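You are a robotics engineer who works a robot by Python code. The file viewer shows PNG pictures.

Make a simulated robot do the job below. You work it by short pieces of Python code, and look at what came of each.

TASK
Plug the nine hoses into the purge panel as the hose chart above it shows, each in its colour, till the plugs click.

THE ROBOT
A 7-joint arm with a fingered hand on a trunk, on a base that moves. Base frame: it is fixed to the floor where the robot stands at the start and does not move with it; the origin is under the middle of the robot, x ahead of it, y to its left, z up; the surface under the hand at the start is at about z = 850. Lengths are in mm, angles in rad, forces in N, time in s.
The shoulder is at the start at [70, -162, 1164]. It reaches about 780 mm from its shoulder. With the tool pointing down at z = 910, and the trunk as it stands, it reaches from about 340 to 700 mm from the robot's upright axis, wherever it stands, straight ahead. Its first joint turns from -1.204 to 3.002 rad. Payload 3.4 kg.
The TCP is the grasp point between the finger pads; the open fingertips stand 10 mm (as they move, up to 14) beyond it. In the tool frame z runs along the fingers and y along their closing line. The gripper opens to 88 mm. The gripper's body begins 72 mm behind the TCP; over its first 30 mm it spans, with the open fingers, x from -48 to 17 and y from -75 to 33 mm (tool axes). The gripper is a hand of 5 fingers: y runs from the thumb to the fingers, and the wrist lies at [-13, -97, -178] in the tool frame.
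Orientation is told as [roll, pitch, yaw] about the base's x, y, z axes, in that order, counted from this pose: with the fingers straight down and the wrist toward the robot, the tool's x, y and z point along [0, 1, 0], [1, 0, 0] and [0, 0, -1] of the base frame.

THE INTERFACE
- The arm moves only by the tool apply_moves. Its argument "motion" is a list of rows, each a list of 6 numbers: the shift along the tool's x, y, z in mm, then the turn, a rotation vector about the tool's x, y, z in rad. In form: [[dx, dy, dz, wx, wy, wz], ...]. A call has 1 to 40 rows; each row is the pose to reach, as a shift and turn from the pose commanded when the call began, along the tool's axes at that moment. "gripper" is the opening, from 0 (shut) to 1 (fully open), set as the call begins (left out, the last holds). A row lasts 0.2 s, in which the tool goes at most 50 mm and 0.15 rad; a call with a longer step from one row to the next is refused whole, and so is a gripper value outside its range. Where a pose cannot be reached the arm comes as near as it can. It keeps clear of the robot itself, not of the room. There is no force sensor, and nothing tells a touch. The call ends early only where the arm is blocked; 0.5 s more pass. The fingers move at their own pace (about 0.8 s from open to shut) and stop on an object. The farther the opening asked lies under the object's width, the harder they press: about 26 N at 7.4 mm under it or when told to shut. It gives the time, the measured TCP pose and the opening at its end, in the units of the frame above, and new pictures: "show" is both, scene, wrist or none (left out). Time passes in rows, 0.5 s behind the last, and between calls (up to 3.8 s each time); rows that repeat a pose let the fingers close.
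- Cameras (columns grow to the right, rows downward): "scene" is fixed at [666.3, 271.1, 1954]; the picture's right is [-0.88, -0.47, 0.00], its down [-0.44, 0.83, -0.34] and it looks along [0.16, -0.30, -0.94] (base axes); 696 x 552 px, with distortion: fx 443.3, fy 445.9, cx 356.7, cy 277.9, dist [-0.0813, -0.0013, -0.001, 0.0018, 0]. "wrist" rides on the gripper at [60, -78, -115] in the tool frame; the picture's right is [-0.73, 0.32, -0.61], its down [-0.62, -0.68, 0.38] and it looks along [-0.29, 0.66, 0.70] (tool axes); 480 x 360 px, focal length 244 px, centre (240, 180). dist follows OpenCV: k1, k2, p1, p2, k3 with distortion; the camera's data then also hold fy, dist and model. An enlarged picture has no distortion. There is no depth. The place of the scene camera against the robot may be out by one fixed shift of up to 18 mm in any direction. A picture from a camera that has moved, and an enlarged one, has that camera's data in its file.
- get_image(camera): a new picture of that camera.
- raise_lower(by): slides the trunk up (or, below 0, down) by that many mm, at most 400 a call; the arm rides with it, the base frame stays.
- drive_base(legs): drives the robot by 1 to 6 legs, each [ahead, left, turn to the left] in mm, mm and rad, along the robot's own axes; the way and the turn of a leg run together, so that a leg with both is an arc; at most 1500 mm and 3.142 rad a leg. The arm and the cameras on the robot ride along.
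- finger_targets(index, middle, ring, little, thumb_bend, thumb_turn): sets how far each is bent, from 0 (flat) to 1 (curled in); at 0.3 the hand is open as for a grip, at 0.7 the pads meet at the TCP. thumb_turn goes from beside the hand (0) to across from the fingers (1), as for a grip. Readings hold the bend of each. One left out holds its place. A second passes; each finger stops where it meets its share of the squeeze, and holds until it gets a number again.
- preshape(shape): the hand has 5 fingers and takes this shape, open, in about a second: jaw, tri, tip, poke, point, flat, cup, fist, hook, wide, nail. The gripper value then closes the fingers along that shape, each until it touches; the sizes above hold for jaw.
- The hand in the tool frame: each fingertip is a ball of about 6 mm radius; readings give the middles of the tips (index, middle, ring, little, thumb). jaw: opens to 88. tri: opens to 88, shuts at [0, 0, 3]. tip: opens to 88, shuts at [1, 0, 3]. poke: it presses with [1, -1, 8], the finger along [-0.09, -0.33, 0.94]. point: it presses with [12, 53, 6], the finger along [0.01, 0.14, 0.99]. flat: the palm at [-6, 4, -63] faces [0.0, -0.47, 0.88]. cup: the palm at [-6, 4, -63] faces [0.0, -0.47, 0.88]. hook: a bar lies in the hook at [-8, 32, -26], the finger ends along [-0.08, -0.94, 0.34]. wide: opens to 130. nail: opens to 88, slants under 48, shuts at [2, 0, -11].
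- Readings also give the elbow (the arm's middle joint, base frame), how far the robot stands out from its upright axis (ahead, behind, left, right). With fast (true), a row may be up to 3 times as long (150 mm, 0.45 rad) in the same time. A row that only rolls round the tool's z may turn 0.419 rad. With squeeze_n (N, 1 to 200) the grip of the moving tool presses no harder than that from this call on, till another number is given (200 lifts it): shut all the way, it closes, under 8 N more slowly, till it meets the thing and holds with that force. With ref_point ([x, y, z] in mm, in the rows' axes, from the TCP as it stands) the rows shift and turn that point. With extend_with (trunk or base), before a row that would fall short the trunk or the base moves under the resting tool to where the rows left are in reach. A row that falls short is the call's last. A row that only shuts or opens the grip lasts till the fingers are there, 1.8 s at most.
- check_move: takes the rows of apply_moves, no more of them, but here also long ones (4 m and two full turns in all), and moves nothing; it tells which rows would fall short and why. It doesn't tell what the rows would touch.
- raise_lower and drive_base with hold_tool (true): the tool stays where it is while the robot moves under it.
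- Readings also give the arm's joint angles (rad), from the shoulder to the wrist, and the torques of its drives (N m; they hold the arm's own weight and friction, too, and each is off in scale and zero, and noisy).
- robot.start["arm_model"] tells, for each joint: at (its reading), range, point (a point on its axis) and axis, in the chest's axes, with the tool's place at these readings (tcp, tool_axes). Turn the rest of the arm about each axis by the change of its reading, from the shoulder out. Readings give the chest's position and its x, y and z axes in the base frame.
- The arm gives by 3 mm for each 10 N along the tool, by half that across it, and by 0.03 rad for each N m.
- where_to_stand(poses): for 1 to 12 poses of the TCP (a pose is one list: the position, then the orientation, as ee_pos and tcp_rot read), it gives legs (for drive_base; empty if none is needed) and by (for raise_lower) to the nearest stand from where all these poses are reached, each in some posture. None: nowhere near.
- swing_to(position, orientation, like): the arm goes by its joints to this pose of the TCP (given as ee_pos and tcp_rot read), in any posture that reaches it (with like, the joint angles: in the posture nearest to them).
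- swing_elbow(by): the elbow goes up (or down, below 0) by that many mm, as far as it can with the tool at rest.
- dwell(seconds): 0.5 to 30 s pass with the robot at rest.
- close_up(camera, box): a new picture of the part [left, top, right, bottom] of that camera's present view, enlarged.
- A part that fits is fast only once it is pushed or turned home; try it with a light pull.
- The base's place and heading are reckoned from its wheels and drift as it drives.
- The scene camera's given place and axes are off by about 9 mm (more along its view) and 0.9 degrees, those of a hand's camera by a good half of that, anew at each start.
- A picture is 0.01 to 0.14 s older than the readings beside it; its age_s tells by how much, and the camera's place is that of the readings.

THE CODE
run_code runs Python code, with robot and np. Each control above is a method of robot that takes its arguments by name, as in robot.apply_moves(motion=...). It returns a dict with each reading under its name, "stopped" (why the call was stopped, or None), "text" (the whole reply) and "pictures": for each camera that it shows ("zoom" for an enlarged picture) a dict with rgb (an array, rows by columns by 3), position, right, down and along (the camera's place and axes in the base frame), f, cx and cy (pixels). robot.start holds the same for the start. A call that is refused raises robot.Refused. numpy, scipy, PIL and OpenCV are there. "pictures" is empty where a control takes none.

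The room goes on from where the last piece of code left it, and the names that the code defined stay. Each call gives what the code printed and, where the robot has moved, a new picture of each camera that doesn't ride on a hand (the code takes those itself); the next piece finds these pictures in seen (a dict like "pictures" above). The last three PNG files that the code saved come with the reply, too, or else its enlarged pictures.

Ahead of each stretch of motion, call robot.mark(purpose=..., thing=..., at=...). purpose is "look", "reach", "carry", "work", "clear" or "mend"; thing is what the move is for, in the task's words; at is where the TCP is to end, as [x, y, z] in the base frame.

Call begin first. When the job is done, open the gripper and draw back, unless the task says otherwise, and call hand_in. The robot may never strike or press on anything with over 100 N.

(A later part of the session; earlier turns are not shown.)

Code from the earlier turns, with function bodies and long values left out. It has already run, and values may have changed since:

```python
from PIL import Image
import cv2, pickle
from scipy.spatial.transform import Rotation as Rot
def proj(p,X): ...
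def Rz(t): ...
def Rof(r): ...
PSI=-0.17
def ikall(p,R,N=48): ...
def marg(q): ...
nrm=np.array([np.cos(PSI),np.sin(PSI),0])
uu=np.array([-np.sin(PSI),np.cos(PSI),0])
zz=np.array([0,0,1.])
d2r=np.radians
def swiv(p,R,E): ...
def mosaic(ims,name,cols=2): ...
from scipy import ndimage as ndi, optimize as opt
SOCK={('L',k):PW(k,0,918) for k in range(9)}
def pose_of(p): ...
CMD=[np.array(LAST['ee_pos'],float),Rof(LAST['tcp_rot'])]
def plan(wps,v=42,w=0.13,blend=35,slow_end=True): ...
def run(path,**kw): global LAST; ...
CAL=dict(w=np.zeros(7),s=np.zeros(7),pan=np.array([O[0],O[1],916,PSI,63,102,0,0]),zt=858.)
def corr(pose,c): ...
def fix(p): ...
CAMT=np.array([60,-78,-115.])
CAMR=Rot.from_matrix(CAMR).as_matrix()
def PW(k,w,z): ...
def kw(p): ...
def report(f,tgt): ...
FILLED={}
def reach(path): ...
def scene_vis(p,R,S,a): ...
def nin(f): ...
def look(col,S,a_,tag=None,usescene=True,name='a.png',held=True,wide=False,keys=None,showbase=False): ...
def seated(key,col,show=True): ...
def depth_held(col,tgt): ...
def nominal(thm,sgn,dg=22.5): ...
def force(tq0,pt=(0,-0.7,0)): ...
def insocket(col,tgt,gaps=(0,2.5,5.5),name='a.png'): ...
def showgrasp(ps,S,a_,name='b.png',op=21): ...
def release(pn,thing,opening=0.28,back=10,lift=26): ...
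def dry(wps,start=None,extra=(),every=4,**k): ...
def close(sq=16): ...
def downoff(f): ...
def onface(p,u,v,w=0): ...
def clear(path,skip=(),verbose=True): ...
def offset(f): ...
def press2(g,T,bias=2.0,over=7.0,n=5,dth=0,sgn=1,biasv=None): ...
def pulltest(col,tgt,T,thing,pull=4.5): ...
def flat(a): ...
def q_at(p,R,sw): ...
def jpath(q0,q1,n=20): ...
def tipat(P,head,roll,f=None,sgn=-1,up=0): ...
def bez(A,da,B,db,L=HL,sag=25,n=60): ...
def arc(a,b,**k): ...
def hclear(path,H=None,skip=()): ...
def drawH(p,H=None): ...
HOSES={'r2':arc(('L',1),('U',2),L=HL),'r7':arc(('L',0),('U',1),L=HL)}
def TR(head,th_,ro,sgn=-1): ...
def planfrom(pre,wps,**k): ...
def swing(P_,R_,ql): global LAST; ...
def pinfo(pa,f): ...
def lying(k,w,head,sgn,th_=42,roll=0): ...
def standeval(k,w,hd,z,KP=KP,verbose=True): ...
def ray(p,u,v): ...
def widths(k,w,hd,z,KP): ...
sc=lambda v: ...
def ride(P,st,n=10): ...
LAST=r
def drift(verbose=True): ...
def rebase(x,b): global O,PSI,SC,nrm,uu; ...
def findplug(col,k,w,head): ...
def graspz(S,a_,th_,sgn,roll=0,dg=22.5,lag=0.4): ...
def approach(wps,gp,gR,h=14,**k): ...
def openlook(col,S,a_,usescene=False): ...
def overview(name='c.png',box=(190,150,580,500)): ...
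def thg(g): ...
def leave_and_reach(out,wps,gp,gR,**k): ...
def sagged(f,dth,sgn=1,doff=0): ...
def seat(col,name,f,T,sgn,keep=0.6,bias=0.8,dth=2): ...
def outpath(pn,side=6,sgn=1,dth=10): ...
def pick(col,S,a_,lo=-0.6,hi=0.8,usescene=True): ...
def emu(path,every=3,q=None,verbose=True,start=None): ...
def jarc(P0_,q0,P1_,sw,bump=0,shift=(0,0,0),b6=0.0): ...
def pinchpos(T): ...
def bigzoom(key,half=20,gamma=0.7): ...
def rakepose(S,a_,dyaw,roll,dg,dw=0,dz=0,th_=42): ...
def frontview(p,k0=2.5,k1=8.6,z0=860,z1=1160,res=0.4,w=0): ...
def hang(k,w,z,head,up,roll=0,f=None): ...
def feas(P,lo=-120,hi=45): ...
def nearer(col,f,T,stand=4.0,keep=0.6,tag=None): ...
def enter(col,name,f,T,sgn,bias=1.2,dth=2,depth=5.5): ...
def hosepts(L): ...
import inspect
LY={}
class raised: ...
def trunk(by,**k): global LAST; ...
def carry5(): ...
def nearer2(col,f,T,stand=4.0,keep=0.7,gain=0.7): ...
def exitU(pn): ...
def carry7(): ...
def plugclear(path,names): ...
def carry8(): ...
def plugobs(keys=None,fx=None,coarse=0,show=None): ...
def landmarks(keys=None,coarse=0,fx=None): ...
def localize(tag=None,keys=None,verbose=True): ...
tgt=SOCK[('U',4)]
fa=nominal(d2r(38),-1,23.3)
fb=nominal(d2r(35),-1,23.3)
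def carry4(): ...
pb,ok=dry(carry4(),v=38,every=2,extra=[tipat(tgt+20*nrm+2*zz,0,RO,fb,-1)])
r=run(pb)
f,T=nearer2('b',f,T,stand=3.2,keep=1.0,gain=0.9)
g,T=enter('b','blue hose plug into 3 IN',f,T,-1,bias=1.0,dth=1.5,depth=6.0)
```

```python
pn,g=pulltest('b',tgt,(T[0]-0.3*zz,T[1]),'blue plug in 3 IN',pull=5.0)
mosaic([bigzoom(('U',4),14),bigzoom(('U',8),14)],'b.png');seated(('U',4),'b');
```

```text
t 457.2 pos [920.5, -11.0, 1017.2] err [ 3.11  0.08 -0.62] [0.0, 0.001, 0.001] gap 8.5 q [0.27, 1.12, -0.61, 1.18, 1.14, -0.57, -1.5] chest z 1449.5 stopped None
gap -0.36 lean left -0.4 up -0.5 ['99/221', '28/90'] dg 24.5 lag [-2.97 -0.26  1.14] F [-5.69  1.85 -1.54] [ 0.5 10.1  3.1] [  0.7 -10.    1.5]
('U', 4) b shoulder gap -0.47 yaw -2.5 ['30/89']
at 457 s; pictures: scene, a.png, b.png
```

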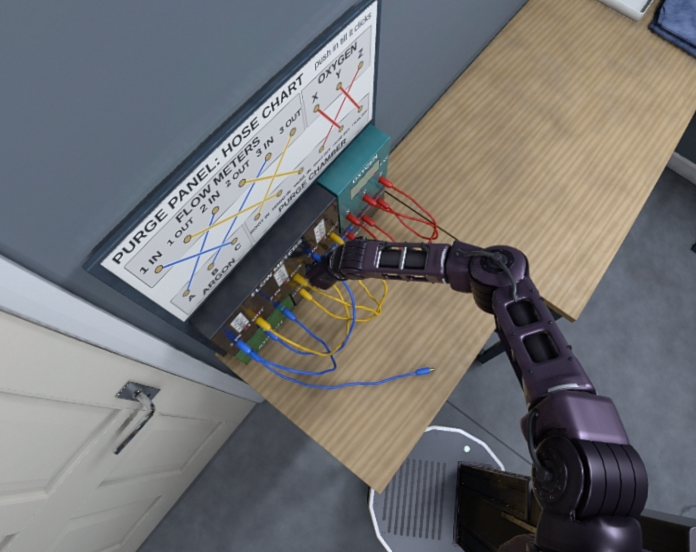

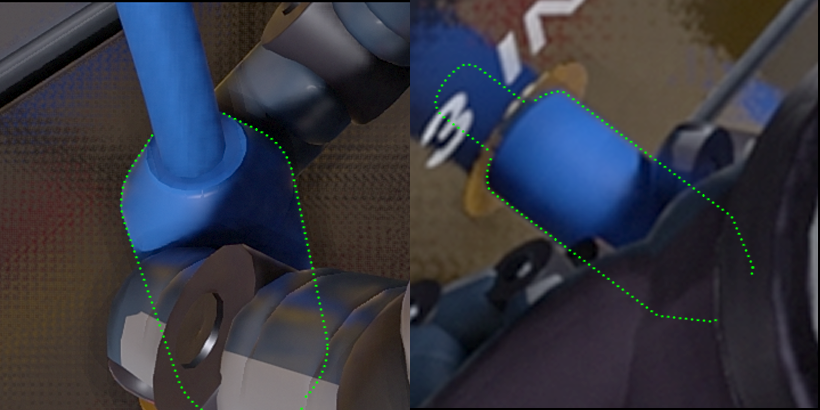

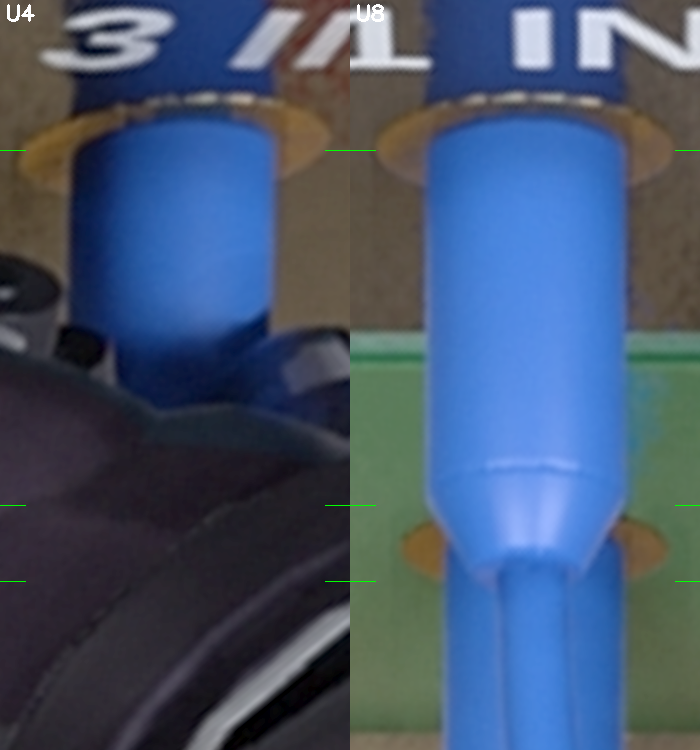

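```python
FILLED[('U',4)]='b'
HOSES['b3']=hosepts([(7,34,909),(7,80,895),(6.7,125,872),(6.0,172,885),(5.0,168,940),(4.3,125,992),(4,75,1010),(4,34,1014)])
S,a_,ps=findplug('b',4.3,365,-131);LY['b9']=('b',S,a_)
tgt=SOCK[('U',6)];RO=-34
K4=dict(pick=graspz(S,a_,42,-1,lag=0),hov=(graspz(S,a_,42,-1,lag=0)[0]+[0,0,30],graspz(S,a_,42,-1,lag=0)[1]),
 m1=tipat(PW(4.6,345,950),-115,-4,fa,-1,up=22),m2=tipat(PW(5.2,275,1025),-75,-16,fb,-1,up=38),m3=tipat(PW(5.8,170,1062),-36,-26,fb,-1,up=38),
 st=tipat(tgt-13*nrm,0,RO,fb,-1),home=tipat(tgt+20*nrm,0,RO,fb,-1))
def ranges(k,w,hd,z,KP):
    c=PW(k,w,z);Cx=Rz(PSI+d2r(hd));o=[]
    for n_,(p,R) in KP.items():
        pp,RR=Cx.T@(p-c),Cx.T@R;q,E,d=ikall(pp,RR,36)
        if not len(q):o.append('far');continue
        s=swiv(pp,RR,E);m=(q[:,1]<1.57)&(np.abs(q[:,2])<2.5)&(s>-135)&(s<45)&(marg(q)>0.1)&(q[:,5]<0)&(q[:,3]>0.6)
        o.append('%d..%d(%d)'%(s[m].min(),s[m].max(),m.sum()) if m.any() else 'X')
    return o
print(list(K4))
for st in ((9.4,700,45),(9.4,700,60),(10.2,700,30),(10.2,700,45),(10.2,700,60),(11,700,30),(11,700,45),(11,660,30),(11.8,660,30)):
    print(st,ranges(*st,1448,K4))
p=fix(robot.get_image(camera='scene')['pictures']['scene']);im=np.asarray(p['rgb']).astype(np.uint8).copy();im=np.pad(im,((0,200),(0,0),(0,0)))
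for (k_,w_),c_ in (((7.8,690),(0,255,0)),((10.5,700),(255,0,0))):
    for t_ in np.linspace(0,6.28,80):
        u,v=proj(p,PW(k_,w_,100)+261*np.array([np.cos(t_),np.sin(t_),0]))[0];cv2.circle(im,(int(u),int(v)),1,c_,-1)
Image.fromarray(im).save('b.png')
```

```text
b S [588.63  61.8  856.7 ] kw [  4.3  364.54] head -131.2 [-0.78 -0.63  0.  ] ['80/87']
['pick', 'hov', 'm1', 'm2', 'm3', 'st', 'home']
(9.4, 700, 45) ['-132..-32(11)', '-127..-47(9)', '-100..-70(4)', '-83..-53(4)', '-91..8(11)', '-78..41(13)', '-132..37(18)']
(9.4, 700, 60) ['-132..37(16)', '-127..-27(11)', '-127..-57(8)', '-134..-34(5)', '-117..22(15)', '-80..19(11)', '-125..44(18)']
(10.2, 700, 30) ['-133..-33(11)', '-128..-48(9)', '-120..-70(6)', '-92..-52(5)', '-101..8(12)', '-130..39(18)', '-125..44(18)']
(10.2, 700, 45) ['-133..36(18)', '-128..-18(12)', '-127..-57(8)', '-76..-26(6)', '-119..30(16)', '-81..38(13)', '-126..43(18)']
(10.2, 700, 60) ['-127..42(18)', '-122..37(17)', '-126..-36(10)', '-131..-11(10)', '-109..10(13)', '-85..14(11)', '-131..38(18)']
(11, 700, 30) ['-125..44(18)', '-130..39(14)', '-128..-48(9)', '-98..-28(8)', '-120..39(17)', '-134..35(18)', '-129..40(18)']
(11, 700, 45) ['-128..41(18)', '-133..36(18)', '-128..-28(11)', '-124..-4(13)', '-111..38(16)', '-96..43(15)', '-131..38(18)']
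(11, 660, 30) ['-126..43(18)', '-131..-11(13)', '-130..-50(9)', '-79..-19(7)', '-91..38(14)', '-79..40(13)', '-133..36(16)']
(11.8, 660, 30) ['-131..38(18)', '-127..42(18)', '-131..-21(12)', '-127..2(11)', '-104..35(15)', '-83..36(13)', '-128..41(18)']
at 457 s; pictures: b.png
```

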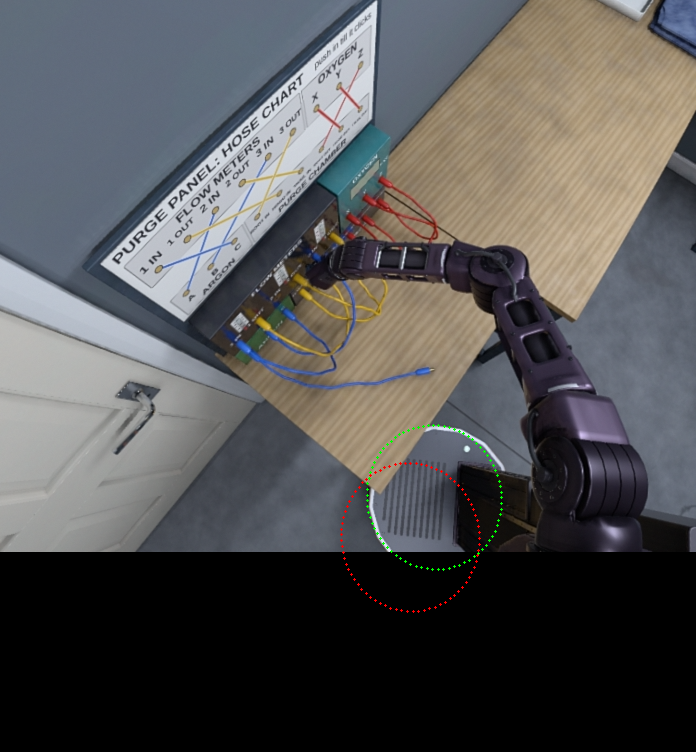

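```python
ST=(10.4,722,52)
print(ranges(*ST,1448,K4))
out=exitU(pn)
mid=tipat(PW(4.5,160,1080),-30,-27,fb,-1,up=32)
path=planfrom(out,[mid],v=45,w=0.14);clear(path[2:],skip=[('U',4)]);hclear(path[2:],skip=['b3']);hclear(path[4:]);reach(path);q1=emu(path,2)
b0=kw(np.array(LAST['chest position']));hd0=np.degrees(LAST['robot x, y, heading'][2]-PSI)
for s in (0,0.33,0.66,1):print(ranges(b0[0]+s*(ST[0]-b0[0]),b0[1]+s*(ST[1]-b0[1]),hd0+s*(ST[2]-hd0),1448,dict(m=mid)))
_,d,leg,dh=ride(mid,ST);print(d,leg,dh)
```

```text
['-127..42(18)', '-132..37(18)', '-128..-38(10)', '-125..-15(12)', '-121..28(16)', '-127..42(18)', '-133..36(18)']
10 rows {'panel': (25.1, 0, 'tTip'), 'table': (162.6, 0, 'iDIP'), 'plugs': (12.2, 0, 'iPIP', ('U', 5))}
hoses {'r2': (108.1, 0, 'tTip'), 'r7': (171.6, 0, 'tTip'), 'r4': (160.2, 0, 'tTip'), 'F': (45.7, 0, 'tTip'), 'tube3': (26.1, 0, 'tTip'), 'tube5': (37.1, 0, 'palmL'), 'tube7': (141.5, 2, 'palmL'), 'b1': (134.7, 0, 'iDIP'), 'b9': (207.2, 9, 'cam'), 'y5': (13.9, 0, 'iPIP'), 'y6': (95.8, 0, 'iTip')}
hoses {'r2': (134.1, 0, 'tTip'), 'r7': (194.5, 0, 'tTip'), 'r4': (198.5, 0, 'tTip'), 'F': (76.4, 0, 'tTip'), 'tube3': (49.3, 0, 'tTip'), 'tube5': (51.1, 0, 'little'), 'tube7': (141.5, 0, 'palmL'), 'b1': (158.7, 0, 'iTip'), 'b3': (44.0, 0, 'iTip'), 'b9': (207.2, 7, 'cam'), 'y5': (36.9, 1, 'iTip'), 'y6': (113.5, 5, 'iPIP')}
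every row is in reach
  row 2 [ 0.27  1.12 -0.62  1.18  1.15 -0.57 -1.51] err 0.0 swivel 2
  row 4 [ 0.17  1.22 -0.59  1.4   1.02 -0.6  -1.27] err 0.0 swivel 6
  row 6 [ 0.03  1.3  -0.51  1.61  0.77 -0.62 -0.91] err 0.0 swivel 10
  row 8 [-0.29  1.2  -0.28  1.87  0.14 -0.83 -0.33] err 0.0 swivel 7
  row 10 [-0.4   0.98 -0.22  2.01 -0.27 -1.1  -0.14] err 0.0 swivel -5
  row 12 [-0.42  0.83 -0.23  2.05 -0.49 -1.23 -0.08] err 0.0 swivel -14
  least margin 0.19
['-101..-11(10)']
['-105..44(16)']
['-127..12(15)']
['-116..3(13)']
[ 56.5  157.09   0.  ] [ 85.22 144.68] 0.3741286378012716
at 457 s; pictures: scene
```

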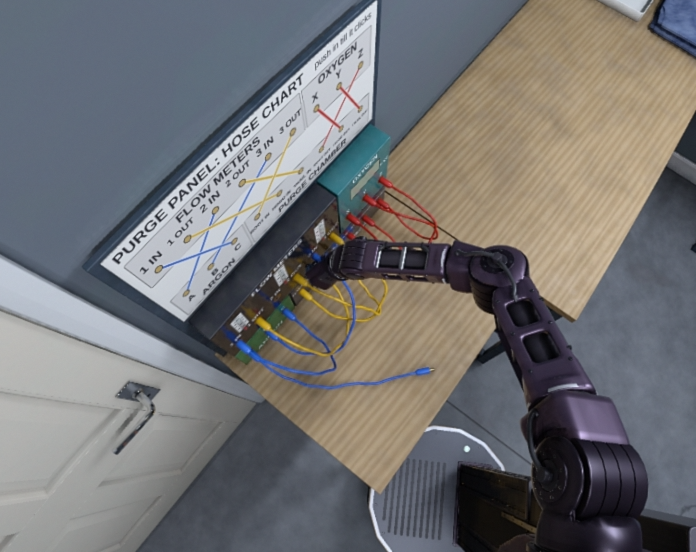

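```python
robot.mark(purpose='clear',thing='blue plug in 3 IN',at=mid[0].round().tolist())
run(path[:2],gripper=0.27)
r=run(path[2:])
fx,T=localize()
p=robot.get_image(camera='wrist')['pictures']['wrist'];Image.fromarray(np.asarray(p['rgb']).astype(np.uint8)).resize((720,540)).save('a.png')
print(LAST['robot x, y, heading'],LAST['stands out'])
```

```text
t 458.0 pos [916.1, -10.5, 1017.9] err [-2.27  0.75  0.08] [0.002, 0.003, -0.002] gap 21.3 q [0.26, 1.12, -0.61, 1.19, 1.14, -0.57, -1.5] chest z 1448.0 stopped None
t 460.7 pos [767.1, 62.1, 1063.0] err [-1.33  0.82  1.25] [-0.001, -0.002, -0.003] gap 24.5 q [-0.39, 0.89, -0.3, 2.06, -0.48, -1.27, -0.02] chest z 1447.6 stopped None
marks ['U6'] d [-0.26 -0.16  0.11  0.74 -1.37 -0.52] res 0.1 T-CMD [-1.65  0.67  0.4 ] [-0.0, -0.001, -0.004]
[305.0, 338.3, 0.362] [372.0, 261.0, 261.0, 476.0]
at 461 s; pictures: scene, a.png
```

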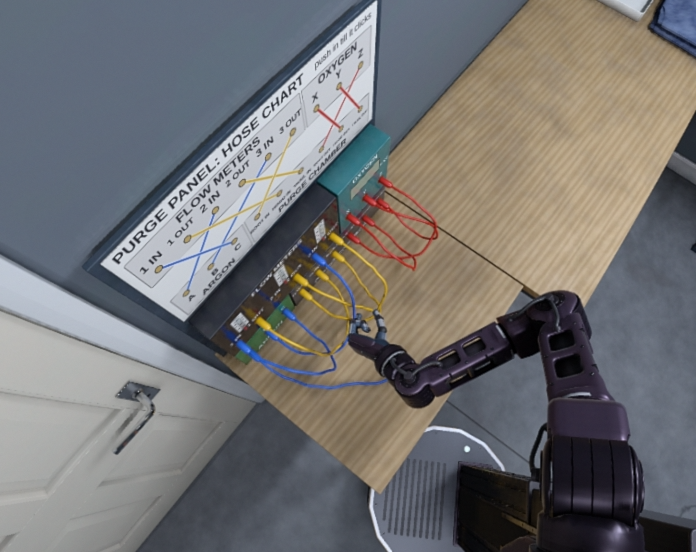

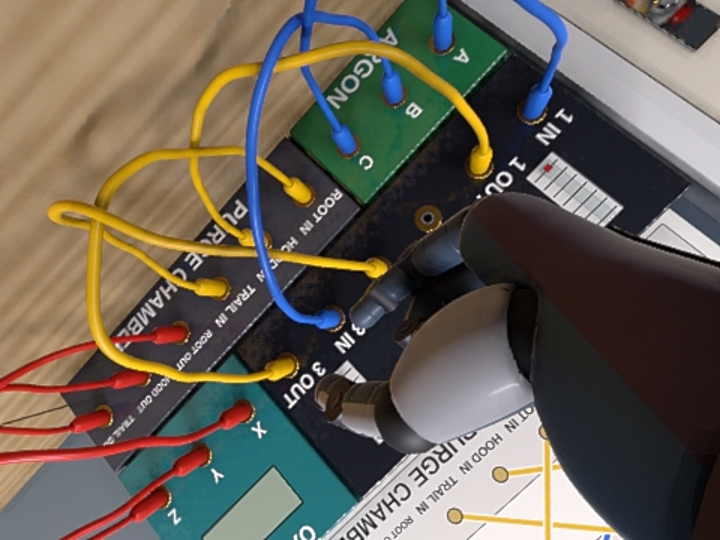

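```python
src=inspect.getsource(plugobs).replace('dep>300','dep>DMAX').replace('max(40,36*base','max(40,30*base');DMAX=300;exec(src)
def drift2(coarse=0):
    global DMAX
    DMAX=470
    try:L=landmarks(coarse=coarse)
    finally:DMAX=300
    raw=pose_of(robot.get_image(camera='wrist')['pictures']['wrist']);c=CAL['w'];b=np.r_[LAST['robot x, y, heading'][:2],0];rp=np.array(LAST['ee_pos'])
    def res(x):
        d=x[3:];pose=corr(raw,d);po,R=corr(pose,c);Rt_=pose[1]@CAMR.T
        Xs=(np.array([l[0] for l in L])-b)@Rz(x[2]).T+b+[x[0],x[1],0];X=(Xs-po)@R
        return np.r_[x[:3]/[8,8,0.015],d/np.r_[[0.7]*3,[0.002]*3],(pose[0]-Rt_@CAMT-rp)/1.0,((X[:,:2]/X[:,2:]*(1+c[6])-np.array([l[1] for l in L]))*X[:,2:]/np.array([[max(l[2],0.2)] for l in L])).ravel()]
    r=opt.least_squares(res,np.zeros(9),loss='soft_l1',f_scale=2,x_scale=np.r_[1,1,.003,1,1,1,.003,.003,.003])
    X6=SOCK[('U',6)];sh=(X6-b)@Rz(r.x[2]).T+b+[r.x[0],r.x[1],0]-X6
    print(['%s%d'%l[3] for l in L],'drift',r.x[:3]*[1,1,1e3],'at U6',sh,'d',r.x[3:]*[1,1,1,1e3,1e3,1e3],'res %.2f'%np.sqrt(np.mean(r.fun[12:]**2)))
    return r.x[:3],b
drift2()
ee0=np.array(LAST['ee_pos']);R0_=Rof(LAST['tcp_rot'])
robot.mark(purpose='reach',thing='loose plug of the blue hose from ARGON A',at=K4['pick'][0].round().tolist())
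r=robot.drive_base(legs=[[float(leg[0]),float(leg[1]),float(dh)]],hold_tool=True);LAST=r
print(r['text'])
ee1=np.array(r['ee_pos']);R1_=Rof(r['tcp_rot']);print(ee1-ee0,Rot.from_matrix(R1_@R0_.T).as_rotvec(),kw(np.array(r['chest position'])))
drift2(coarse=8);
```

```text
['U6', 'L2', 'L1', 'L0', 'U2', 'U1', 'L3', 'L5', 'U3', 'L6', 'L7', 'U5', 'U7', 'U8', 'U4'] drift [ 1.07  0.99 -1.26] at U6 [0.78 0.15 0.  ] d [-0.3  -0.33  0.19  0.42 -0.63 -1.21] res 0.49
clock: 465.5
ee_pos: [769.2, 74.7, 1062.2]
tcp_rot: [-1.222, 0.396, 0.623]
finger_gap: 24.5
shape: tip
bend: [0.58, 0.93, 0.95, 0.96, 0.58, 1.0]
fingertips: [[-0.3, 18.5, 4.7], [-7.5, -2.9, -40.2], [-21.4, -5.9, -47.1], [-31.9, -7.3, -50.2], [-0.8, -18.6, 1.6]]
joint angles: [-1.161, 0.546, 0.644, 1.698, -0.539, -0.513, 0.195]
joint torques: [-3.9, 5.13, 4.5, 2.18, -0.22, -0.5, 0.06]
elbow: [414.6, 158.8, 1325.0]
trunk travel left (down, up): [-934.0, 6.0]
robot x, y, heading: [299.4, 514.5, 0.748]
stands out: [261.0, 261.0, 261.0, 656.0]
chest position: [299.5, 508.5, 1448.0]
chest axes: [[0.7322, 0.6811, 0.0013], [-0.6811, 0.7322, 0.0023], [0.0006, -0.0026, 1.0]]
[ 2.1 12.6 -0.8] [0.   0.   0.01] [ 10.44 725.64]
['U6', 'L2', 'L1', 'L0', 'U2', 'U1', 'L3', 'L5', 'U3', 'L6', 'L7', 'U7', 'U8', 'U4'] drift [1.69 2.14 5.6 ] at U6 [3.95 5.88 0.  ] d [ 0.53  0.24 -0.8  -0.56  0.67 -0.31] res 0.41
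at 465 s; pictures: scene, 2603_zoom.png, 2604_zoom.png, 2605_zoom.png
```

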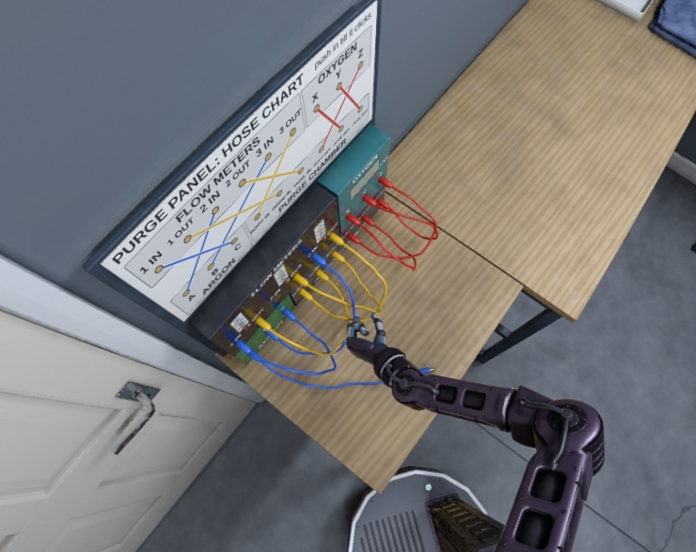

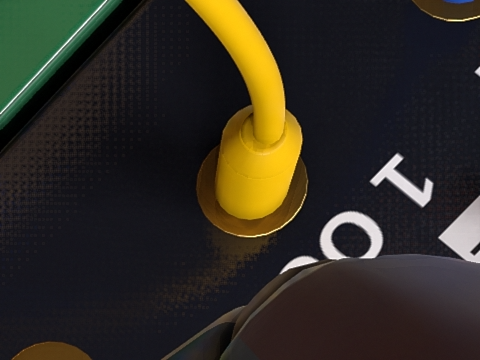

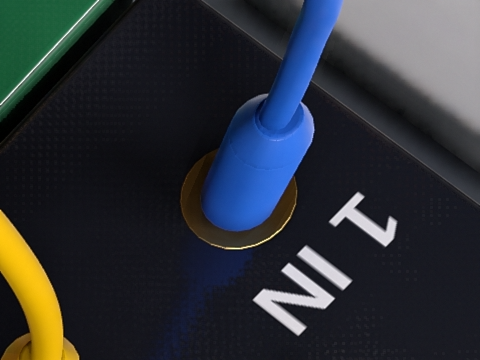

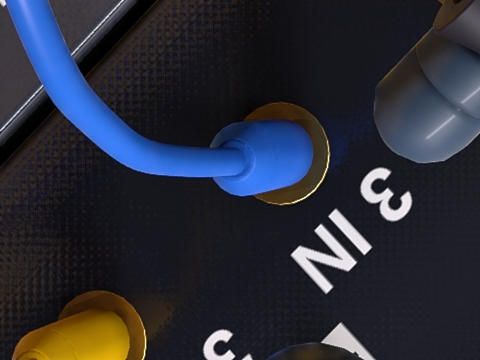

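```python
x_,b_=drift2(coarse=8);rebase(x_,b_);drift2()
CMD[0]=ee1+[0,0,0.0];CMD[1]=R1_.copy()
localize()
tgt=SOCK[('U',6)]
S,a_,ps=findplug('b',4.3,365,-131);LY['b9']=('b',S,a_);showgrasp(ps,S,a_)
gp,gR=graspz(S,a_,42,-1,dg=23.0,lag=0.0)
hov=(gp+[0,0,29],gR)
wps=[tipat(PW(4.6,270,1025),-75,-16,fb,-1,up=34),tipat(PW(4.3,345,945),-115,-4,fa,-1,up=18),hov]
path=plan(wps,v=48,w=0.14);clear(path);hclear(path);reach(path+[(gp,gR)]);emu(path+[(gp,gR)],2);
```

```text
['U6', 'L2', 'L1', 'L0', 'U2', 'U1', 'L3', 'L5', 'U3', 'L6', 'L7', 'U7', 'U8', 'U4'] drift [1.68 2.13 5.61] at U6 [3.95 5.88 0.  ] d [ 0.53  0.24 -0.8  -0.56  0.67 -0.31] res 0.41
['U6', 'L2', 'L0', 'U2', 'U1', 'L3', 'L5', 'U3', 'L6', 'L7', 'U7', 'U8', 'U4'] drift [ 0.25  0.17 -0.28] at U6 [ 0.14 -0.02  0.  ] d [ 0.51  0.21 -0.78 -0.6   0.72 -0.36] res 0.46
marks ['U6'] d [ 0.54  0.23 -0.77 -0.55  0.75 -0.04] res 0.0 T-CMD [ 1.17 -0.7  -1.36] [0.0, -0.001, 0.002]
b S [593.04  65.74 856.7 ] kw [  4.31 364.37] head -131.2 [-0.77 -0.63  0.  ] ['53/87']
14 rows {'panel': (179.2, 0, 'iTip'), 'table': (42.6, 13, 'iDIP'), 'plugs': (130.5, 0, 'iTip', ('U', 5))}
hoses {'r2': (192.7, 0, 'tTip'), 'r7': (250.6, 0, 'tTip'), 'r4': (226.4, 13, 'iPIP'), 'F': (100.7, 12, 'iMCP'), 'tube3': (192.0, 0, 'iTip'), 'tube5': (169.3, 0, 'iTip'), 'tube7': (204.9, 0, 'palmL'), 'b1': (132.1, 13, 'cam'), 'b3': (81.0, 0, 'iTip'), 'b9': (26.4, 13, 'tTip'), 'y5': (78.1, 0, 'iTip'), 'y6': (105.2, 6, 'iMCP')}
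every row is in reach
  row 2 [-1.04  0.46  0.6   1.73 -0.54 -0.72  0.18] err 0.0 swivel 8
  row 4 [-0.89  0.35  0.58  1.73 -0.6  -0.94  0.21] err 0.0 swivel -4
  row 6 [-0.74  0.25  0.6   1.68 -0.67 -1.11  0.28] err 0.0 swivel -17
  row 8 [-0.63  0.2   0.66  1.56 -0.68 -1.17  0.42] err 0.0 swivel -26
  row 10 [-0.53  0.17  0.75  1.44 -0.67 -1.2   0.55] err 0.0 swivel -34
  row 12 [-0.46  0.16  0.85  1.3  -0.61 -1.15  0.72] err 0.0 swivel -38
  row 14 [-0.43  0.17  0.92  1.21 -0.57 -1.09  0.82] err 0.0 swivel -40
  row 15 [-0.38  0.21  0.89  1.02 -0.63 -0.99  0.92] err 0.0 swivel -40
  least margin 0.03
at 465 s; pictures: scene, b.png
```

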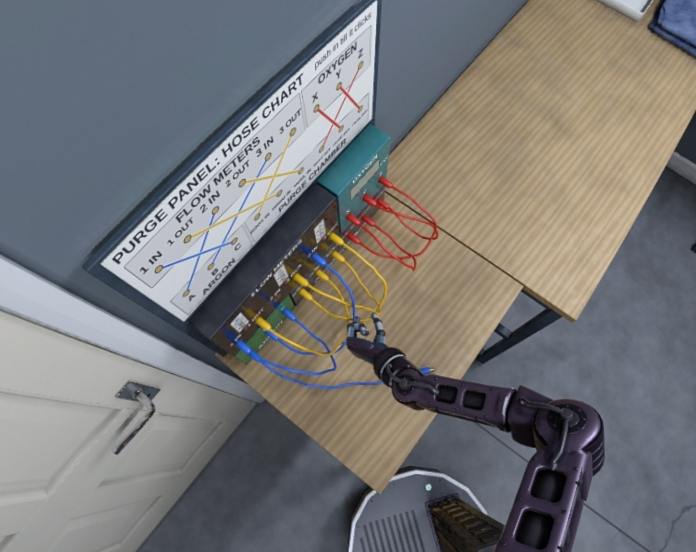

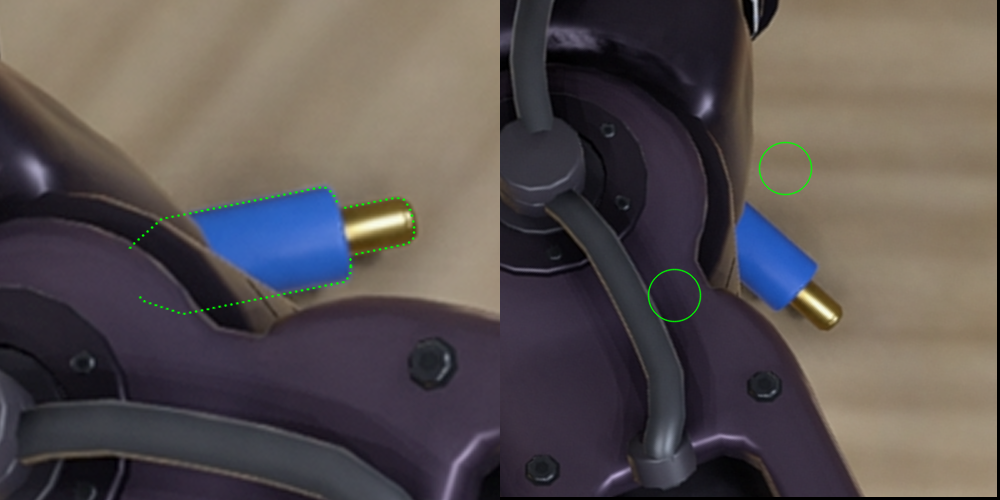

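```python
robot.mark(purpose='reach',thing='loose plug of the blue hose from ARGON A',at=gp.round().tolist())
r=run(path)
f,T=openlook('b',S,a_,False)
mosaic([bigzoom(('U',4),14),bigzoom(('U',8),14)],'b.png');seated(('U',4),'b');
```

```text
t 469.2 pos [613.2, 81.5, 888.9] err [ 0.96  0.56 -0.58] [-0.0, -0.001, 0.0] gap 24.5 q [-0.41, 0.15, 0.95, 1.21, -0.6, -1.07, 0.8] chest z 1448.3 stopped None
marks [] d [ 0.3   0.25 -0.28 -0.36  0.36 -0.07] res 0.0 T-CMD [ 1.33  0.19 -1.48] [-0.002, -0.0, -0.0]
S [592.02  67.16 859.35] ['178/223'] R 7.90 | tool a [-0.74 -0.    0.67] theta 42.0 dg 23.0 tips beyond axis -26.7 gap 24.5 sd [0.24 0.41 0.19 0.4  0.34]
open offset -25.83 side -2.9
('U', 4) b shoulder gap -0.64 yaw -1.5 ['66/91']
at 469 s; pictures: scene, a.png, b.png
```

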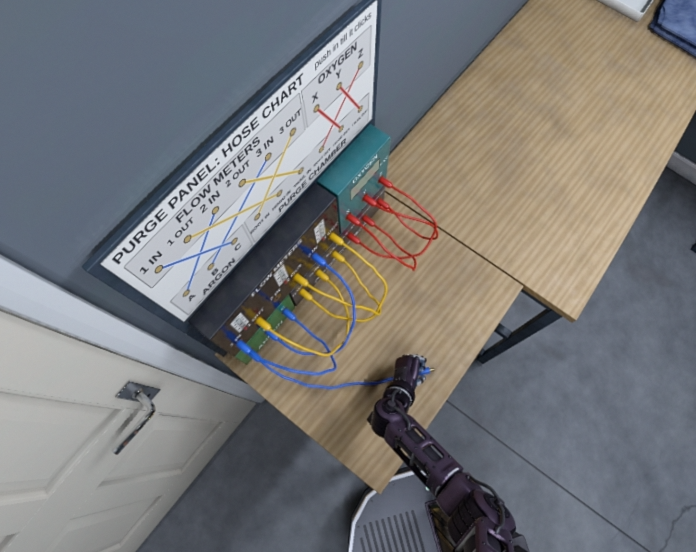

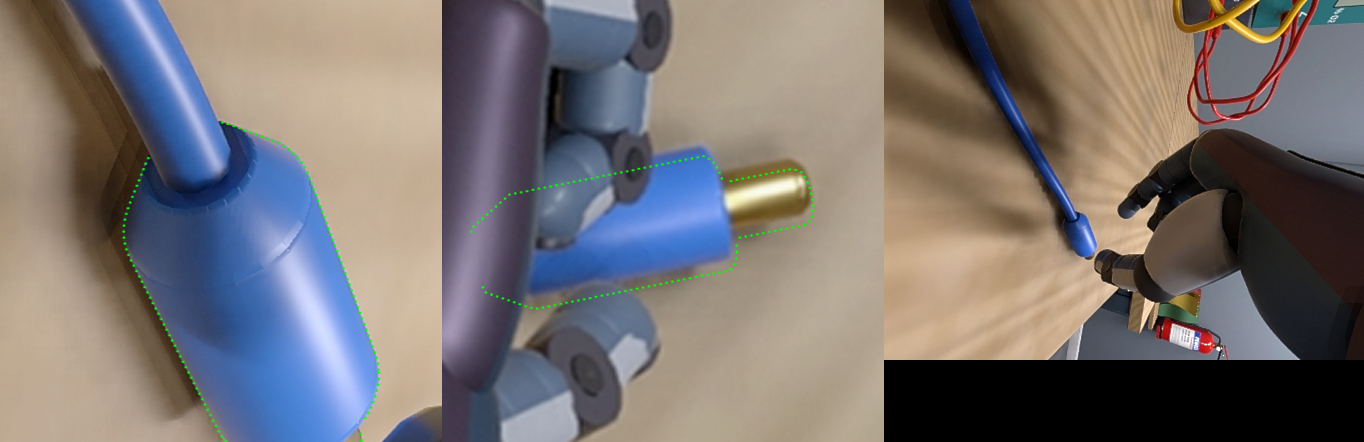

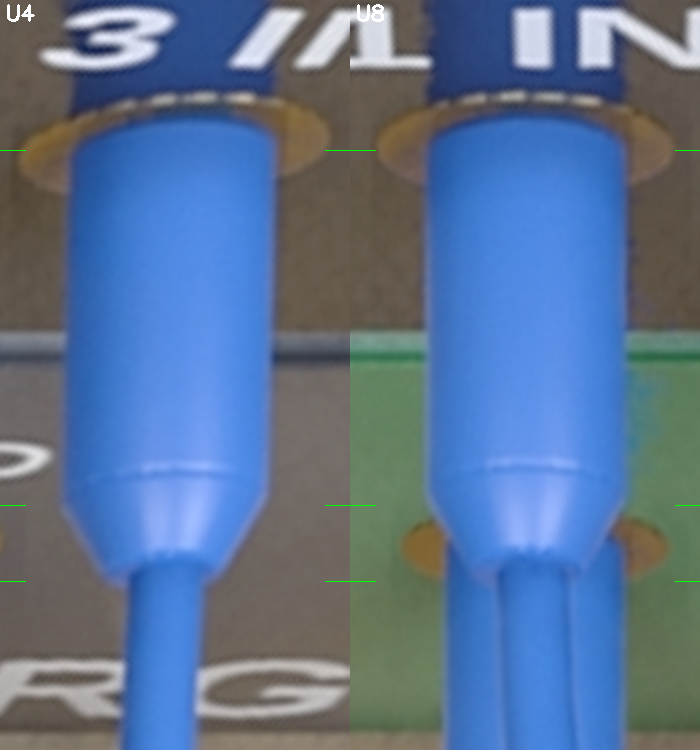

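```python
S=f['S'];a_=flat(f['a'])
dsp=(S-23.4*a_-[0,0,0.7])-(T[0]+T[1]@np.array([0.9,-0.8,3.0]));print(dsp)
gp=CMD[0]+dsp;gR=CMD[1].copy()
path=[(gp+[0,0,15],gR),(gp+[0,0,6],gR),(gp+[0,0,1.5],gR),(gp,gR)];clear(path)
if reach(path):
    run(path)
    f,T,ok=pick('b',S,a_,-0.35,0.8,False);print(ok)
```

```text
[ -1.91   1.09 -26.52]
4 rows {'panel': (286.3, 0, 'iMCP'), 'table': (16.1, 3, 'iDIP'), 'plugs': (233.4, 3, 'iMCP', ('L', 5))}
every row is in reach
t 470.5 pos [612.1, 82.7, 863.5] err [1.77 0.66 0.54] [-0.0, -0.001, 0.0] gap 24.5 q [-0.37, 0.18, 0.93, 1.05, -0.65, -0.99, 0.89] chest z 1448.3 stopped None
marks [] d [ 0.36 -0.08 -0.04  0.08  0.43 -0.08] res 0.0 T-CMD [ 1.54  0.85 -0.18] [0.0, -0.001, -0.001]
S [591.44  67.64 857.65] ['141/220'] R 7.90 | tool a [-0.75 -0.01  0.67] theta 41.7 dg 22.9 tips beyond axis -3.2 gap 24.5 sd [0.38 0.5  0.21 0.88 0.5 ]
open offset -2.39 side -0.9
False
at 471 s; pictures: scene, a.png
```

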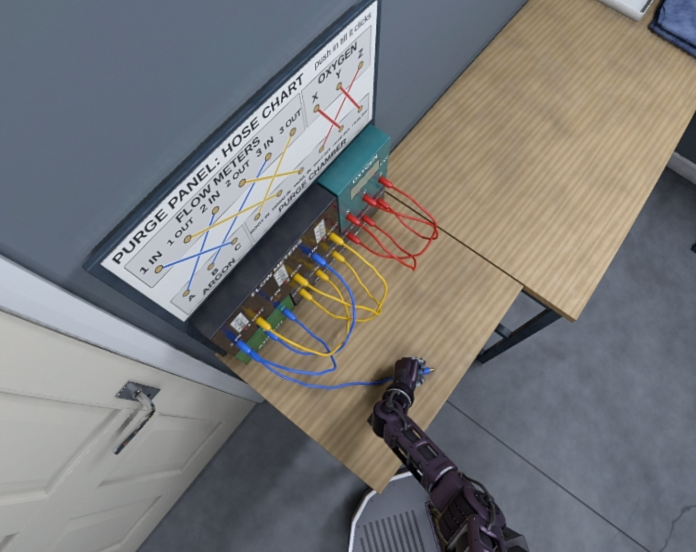

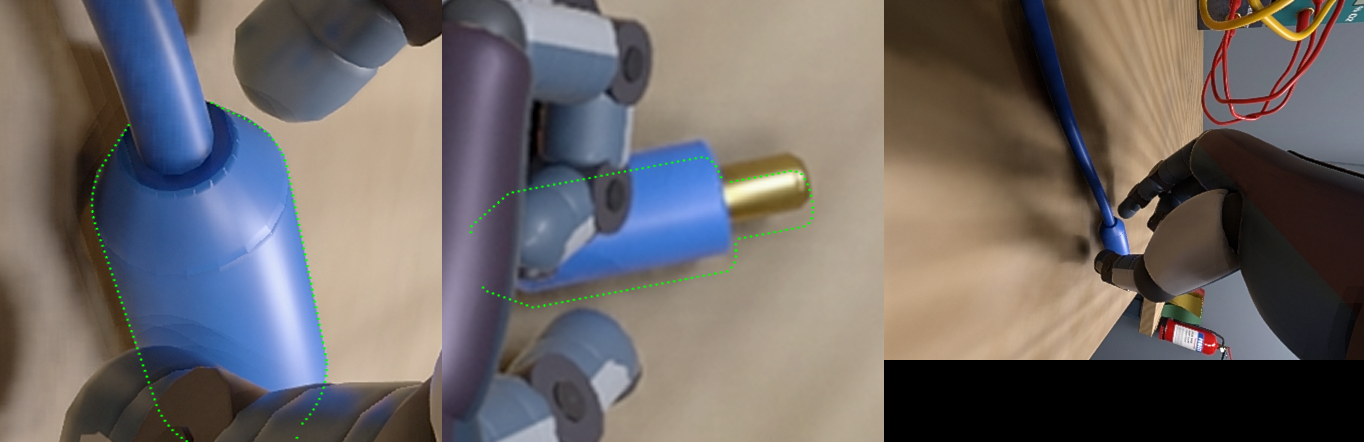

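```python
gp=CMD[0]-[0,0,2.65]
run([(gp,gR)])
f,T,ok=pick('b',f['S'],a_,-0.45,0.8,False);print(ok)
```

```text
t 471.1 pos [610.9, 82.8, 859.2] err [ 0.57  0.76 -1.11] [-0.0, -0.001, 0.0] gap 24.5 q [-0.36, 0.18, 0.93, 1.03, -0.66, -0.98, 0.9] chest z 1448.3 stopped None
marks [] d [-0.03 -0.12 -0.42  0.05 -0.04  0.01] res 0.0 T-CMD [ 0.24 -0.09 -1.28] [-0.001, -0.001, 0.001]
S [590.16  67.35 857.73] ['134/233'] R 7.90 | tool a [-0.76 -0.06  0.65] theta 40.3 dg 22.6 tips beyond axis 0.0 gap 24.5 sd [0.37 0.55 0.21 0.95 0.48]
open offset 0.85 side -0.3
False
at 471 s; pictures: scene, a.png
```

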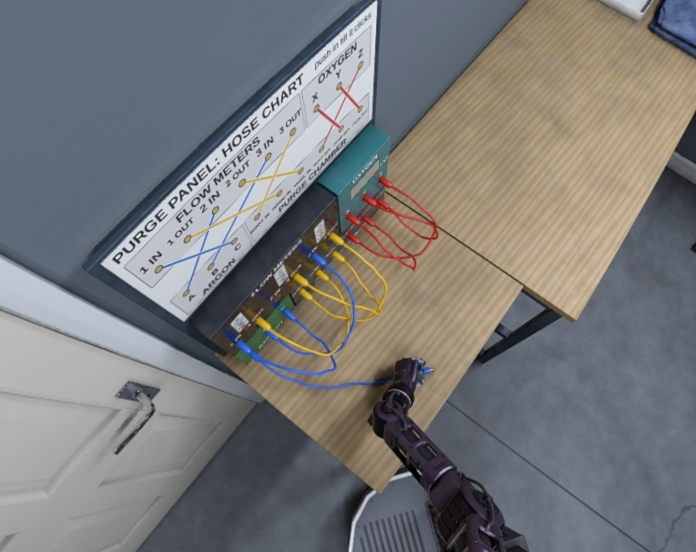

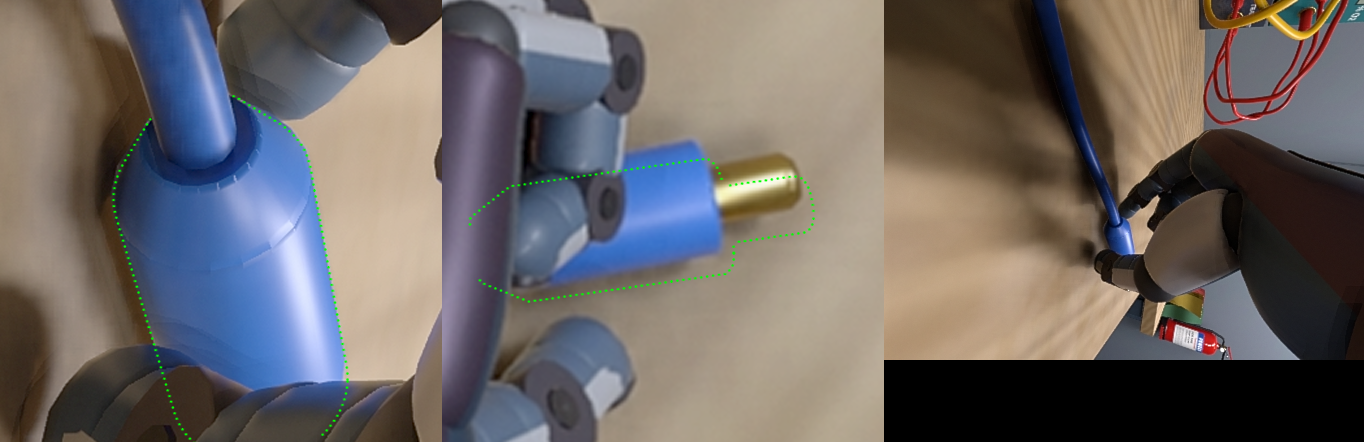

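```python
gp=CMD[0]+[0,0,0.55]
r=run([(gp,gR)]*2,gripper=0.0,squeeze_n=16);print(r['fingertips'][0],r['fingertips'][4])
f,T,fx=look('b',f['S'],f['a'],usescene=False,showbase=True);print('offset',offset(f))
fa=nominal(d2r(39),-1,23.0);fb=nominal(d2r(37),-1,23.0)
def carry6():
    return [(CMD[0]+[0,0,28]-5*a_,CMD[1]),tipat(PW(4.6,348,955),-116,-4,fa,-1,up=20),tipat(PW(5.3,275,1030),-76,-16,fb,-1,up=36),tipat(PW(5.8,168,1066),-36,-26,fb,-1,up=34),tipat(PW(5.95,68,1044),-8,RO+2,fb,-1,up=14),tipat(tgt-15*nrm+2.5*zz+1*uu,0,RO,fb,-1,up=1)]
pb,ok=dry(carry6(),v=38,every=2,extra=[tipat(tgt+20*nrm+2*zz,0,RO,fb,-1)]);hclear(pb,skip=['b9']);emu(pb+[tipat(tgt+20*nrm+2*zz,0,RO,fb,-1)],100)
print(scene_vis(*pb[-1],tgt-27*nrm,nrm),scene_vis(*tipat(tgt-3*nrm,0,RO,fb,-1),tgt-15*nrm,nrm))
for ro in (-34,-40,-46):print(ro,scene_vis(*tipat(tgt-3*nrm,0,ro,fb,-1),tgt-15*nrm,nrm))
```

```text
t 472.5 pos [610.0, 82.1, 861.5] err [-0.33  0.06  0.64] [-0.0, -0.001, 0.0] gap 8.2 q [-0.37, 0.18, 0.93, 1.04, -0.66, -0.99, 0.9] chest z 1448.3 stopped None
[1.0, 8.4, 3.7] [-0.8, -12.4, 2.3]
marks [] d [ 0.12  0.26 -0.16 -0.35  0.15 -0.03] res 0.0 T-CMD [ 0.14 -0.2   0.23] [-0.002, 0.002, 0.001]
S [591.33  68.27 857.99] ['98/216'] R 7.90 | tool a [-0.74  0.02  0.67] theta 42.1 dg 21.5 tips beyond axis -0.8 gap 8.2 sd [0.65 0.81 0.5  1.85 1.12]
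offset -0.3317682447852092
22 rows {'panel': (39.8, 21, 'little'), 'table': (31.4, 0, 'iDIP'), 'plugs': (21.9, 21, 'iPIP', ('U', 7))}
would fall short: row 21 (row 21: joint 1 at its end (1 is at the shoulder); short by 17.0 mm and 0.087 rad; another posture of the arm reaches the last pose; with extend_with the robot looks for a place from which the rows are in reach)
  row 2 [-0.41  0.14  0.91  1.27 -0.64 -1.13  0.74] err 0.0 swivel -43
  row 4 [-0.44  0.12  0.82  1.42 -0.74 -1.24  0.57] err 0.0 swivel -44
  row 6 [-0.49  0.11  0.73  1.54 -0.8  -1.25  0.42] err 0.0 swivel -41
  row 8 [-0.57  0.13  0.63  1.65 -0.83 -1.22  0.28] err 0.0 swivel -36
  row 10 [-0.66  0.18  0.56  1.75 -0.82 -1.15  0.15] err 0.0 swivel -28
  row 12 [-0.75  0.28  0.53  1.8  -0.73 -1.01  0.06] err 0.0 swivel -18
  row 14 [-0.86  0.42  0.53  1.81 -0.61 -0.85  0.  ] err 0.0 swivel -6
  row 16 [-0.98  0.62  0.53  1.74 -0.36 -0.66 -0.07] err 0.0 swivel 6
  row 18 [-1.09  0.85  0.54  1.57 -0.01 -0.4  -0.24] err 0.0 swivel 18
  row 20 [-1.14  1.16  0.38  1.27  1.03 -0.12 -1.01] err 0.0 swivel 36
  row 22 [-0.75  1.16  0.23  0.97  1.86 -0.43 -2.05] err 0.0 swivel 22
  least margin 0.01
hoses {'r2': (215.5, 0, 'palmL'), 'r7': (270.8, 0, 'palmL'), 'r4': (230.1, 0, 'iPIP'), 'F': (101.8, 0, 'iMCP'), 'tube3': (142.7, 21, 'tTip'), 'tube5': (40.7, 21, 'tTip'), 'tube7': (49.8, 21, 'palmL'), 'b1': (69.9, 21, 'iMCP'), 'b3': (97.0, 21, 'iTip'), 'y5': (41.2, 21, 'tTip'), 'y6': (12.4, 21, 'iPIP')}
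  row 23 [-0.28  1.13  0.07  0.61  1.84 -0.63 -2.28] err 0.0 swivel 6
  least margin 0.01
[24. 16.  8.] [22. 12.  4.]
-34 [22. 12.  4.]
-40 [22. 13.  5.]
-46 [25. 16.  9.]
at 472 s; pictures: scene, a.png
```

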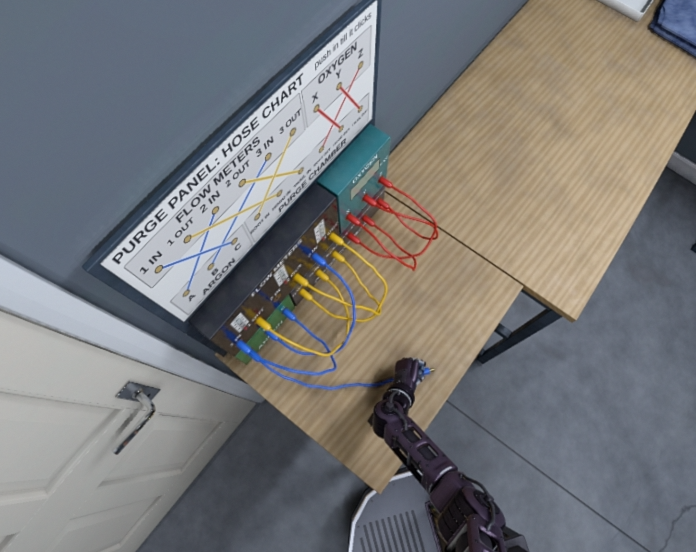

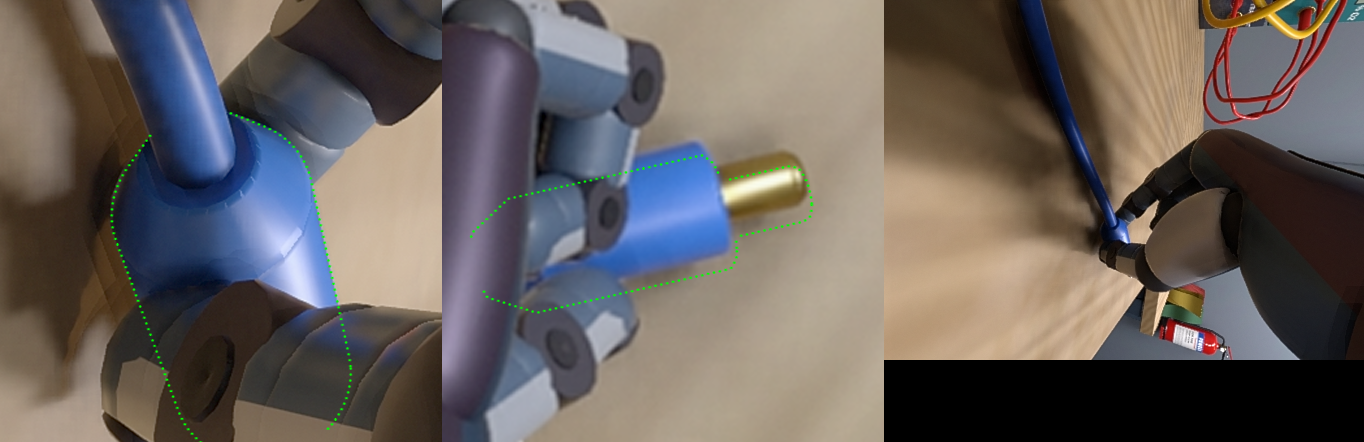

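```python
def carry6(u=(18,26,18,7),ro=(-4,-22,-38,-42),RO=-38):
    return [(CMD[0]+[0,0,28]-5*a_,CMD[1]),tipat(PW(4.7,345,955),-114,ro[0],fa,-1,up=u[0]),tipat(PW(5.5,268,1022),-70,ro[1],fb,-1,up=u[1]),tipat(PW(5.9,165,1058),-28,ro[2],fb,-1,up=u[2]),tipat(PW(5.95,68,1044),-5,ro[3],fb,-1,up=u[3]),tipat(tgt-15*nrm+2.5*zz+1*uu,0,RO,fb,-1,up=1)]
for kws in (dict(),dict(u=(16,20,10,3),ro=(-4,-26,-44,-44),RO=-40)):
    R_=kws.get('RO',-38);ex=[tipat(tgt+20*nrm+2*zz,0,R_,fb,-1)]
    pb,ok=dry(carry6(**kws),v=38,every=2,extra=ex);hclear(pb,skip=['b9','r2','r7','r4']);emu(pb+ex,100)
```

```text
21 rows {'panel': (39.7, 20, 'little'), 'table': (31.7, 0, 'iDIP'), 'plugs': (21.1, 20, 'iPIP', ('U', 7))}
every row is in reach
  row 2 [-0.42  0.13  0.91  1.29 -0.63 -1.13  0.74] err 0.0 swivel -43
  row 4 [-0.46  0.11  0.81  1.47 -0.71 -1.23  0.55] err 0.0 swivel -43
  row 6 [-0.53  0.11  0.72  1.61 -0.7  -1.23  0.36] err 0.0 swivel -40
  row 8 [-0.61  0.15  0.64  1.74 -0.64 -1.21  0.17] err 0.0 swivel -34
  row 10 [-0.7   0.22  0.59  1.85 -0.52 -1.19 -0.01] err 0.0 swivel -27
  row 12 [-0.79  0.35  0.57  1.89 -0.35 -1.11 -0.17] err 0.0 swivel -17
  row 14 [-0.91  0.51  0.57  1.9  -0.14 -1.01 -0.31] err 0.0 swivel -6
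  row 16 [-1.01  0.69  0.61  1.81  0.12 -0.84 -0.49] err 0.0 swivel 4
  row 18 [-1.08  0.91  0.59  1.57  0.51 -0.58 -0.81] err 0.0 swivel 14
  row 20 [-1.05  1.33  0.15  1.15  1.6  -0.16 -1.47] err 0.0 swivel 46
  row 21 [-0.77  1.22  0.14  1.01  1.74 -0.36 -1.86] err 0.0 swivel 29
  least margin 0.06
hoses {'F': (101.8, 0, 'iMCP'), 'tube3': (143.3, 20, 'tTip'), 'tube5': (40.5, 20, 'tTip'), 'tube7': (48.0, 20, 'palmL'), 'b1': (65.5, 20, 'palmL'), 'b3': (96.4, 20, 'iTip'), 'y5': (42.1, 20, 'tTip'), 'y6': (10.6, 20, 'iPIP')}
  row 22 [-0.32  1.16  0.01  0.68  1.74 -0.57 -2.14] err 0.0 swivel 11
  least margin 0.06
22 rows {'panel': (39.7, 21, 'little'), 'table': (31.2, 0, 'iDIP'), 'plugs': (20.8, 21, 'iPIP', ('U', 7))}
every row is in reach
  row 2 [-0.42  0.13  0.91  1.29 -0.62 -1.12  0.73] err 0.0 swivel -43
  row 4 [-0.47  0.1   0.82  1.49 -0.67 -1.22  0.54] err 0.0 swivel -43
  row 6 [-0.54  0.12  0.74  1.64 -0.62 -1.24  0.32] err 0.0 swivel -40
  row 8 [-0.61  0.16  0.68  1.77 -0.51 -1.25  0.11] err 0.0 swivel -35
  row 10 [-0.68  0.24  0.64  1.87 -0.37 -1.26 -0.09] err 0.0 swivel -29
  row 12 [-0.76  0.36  0.62  1.91 -0.19 -1.23 -0.26] err 0.0 swivel -22
  row 14 [-0.84  0.5   0.63  1.91  0.   -1.18 -0.43] err 0.0 swivel -13
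  row 16 [-0.93  0.64  0.65  1.87  0.22 -1.09 -0.61] err 0.0 swivel -5
  row 18 [-0.99  0.81  0.66  1.68  0.5  -0.85 -0.87] err 0.0 swivel 3
  row 20 [-0.99  1.04  0.54  1.35  0.95 -0.56 -1.24] err 0.0 swivel 15
  row 22 [-0.71  1.12  0.29  1.03  1.42 -0.48 -1.75] err 0.0 swivel 16
  least margin 0.15
hoses {'F': (101.8, 0, 'iMCP'), 'tube3': (143.6, 21, 'tTip'), 'tube5': (40.4, 21, 'tTip'), 'tube7': (47.2, 21, 'palmL'), 'b1': (62.5, 21, 'palmL'), 'b3': (96.1, 21, 'iTip'), 'y5': (42.7, 21, 'tTip'), 'y6': (9.8, 21, 'iPIP')}
  row 23 [-0.32  1.11  0.14  0.71  1.52 -0.62 -2.06] err 0.0 swivel 3
  least margin 0.15
at 472 s; pictures: scene
```

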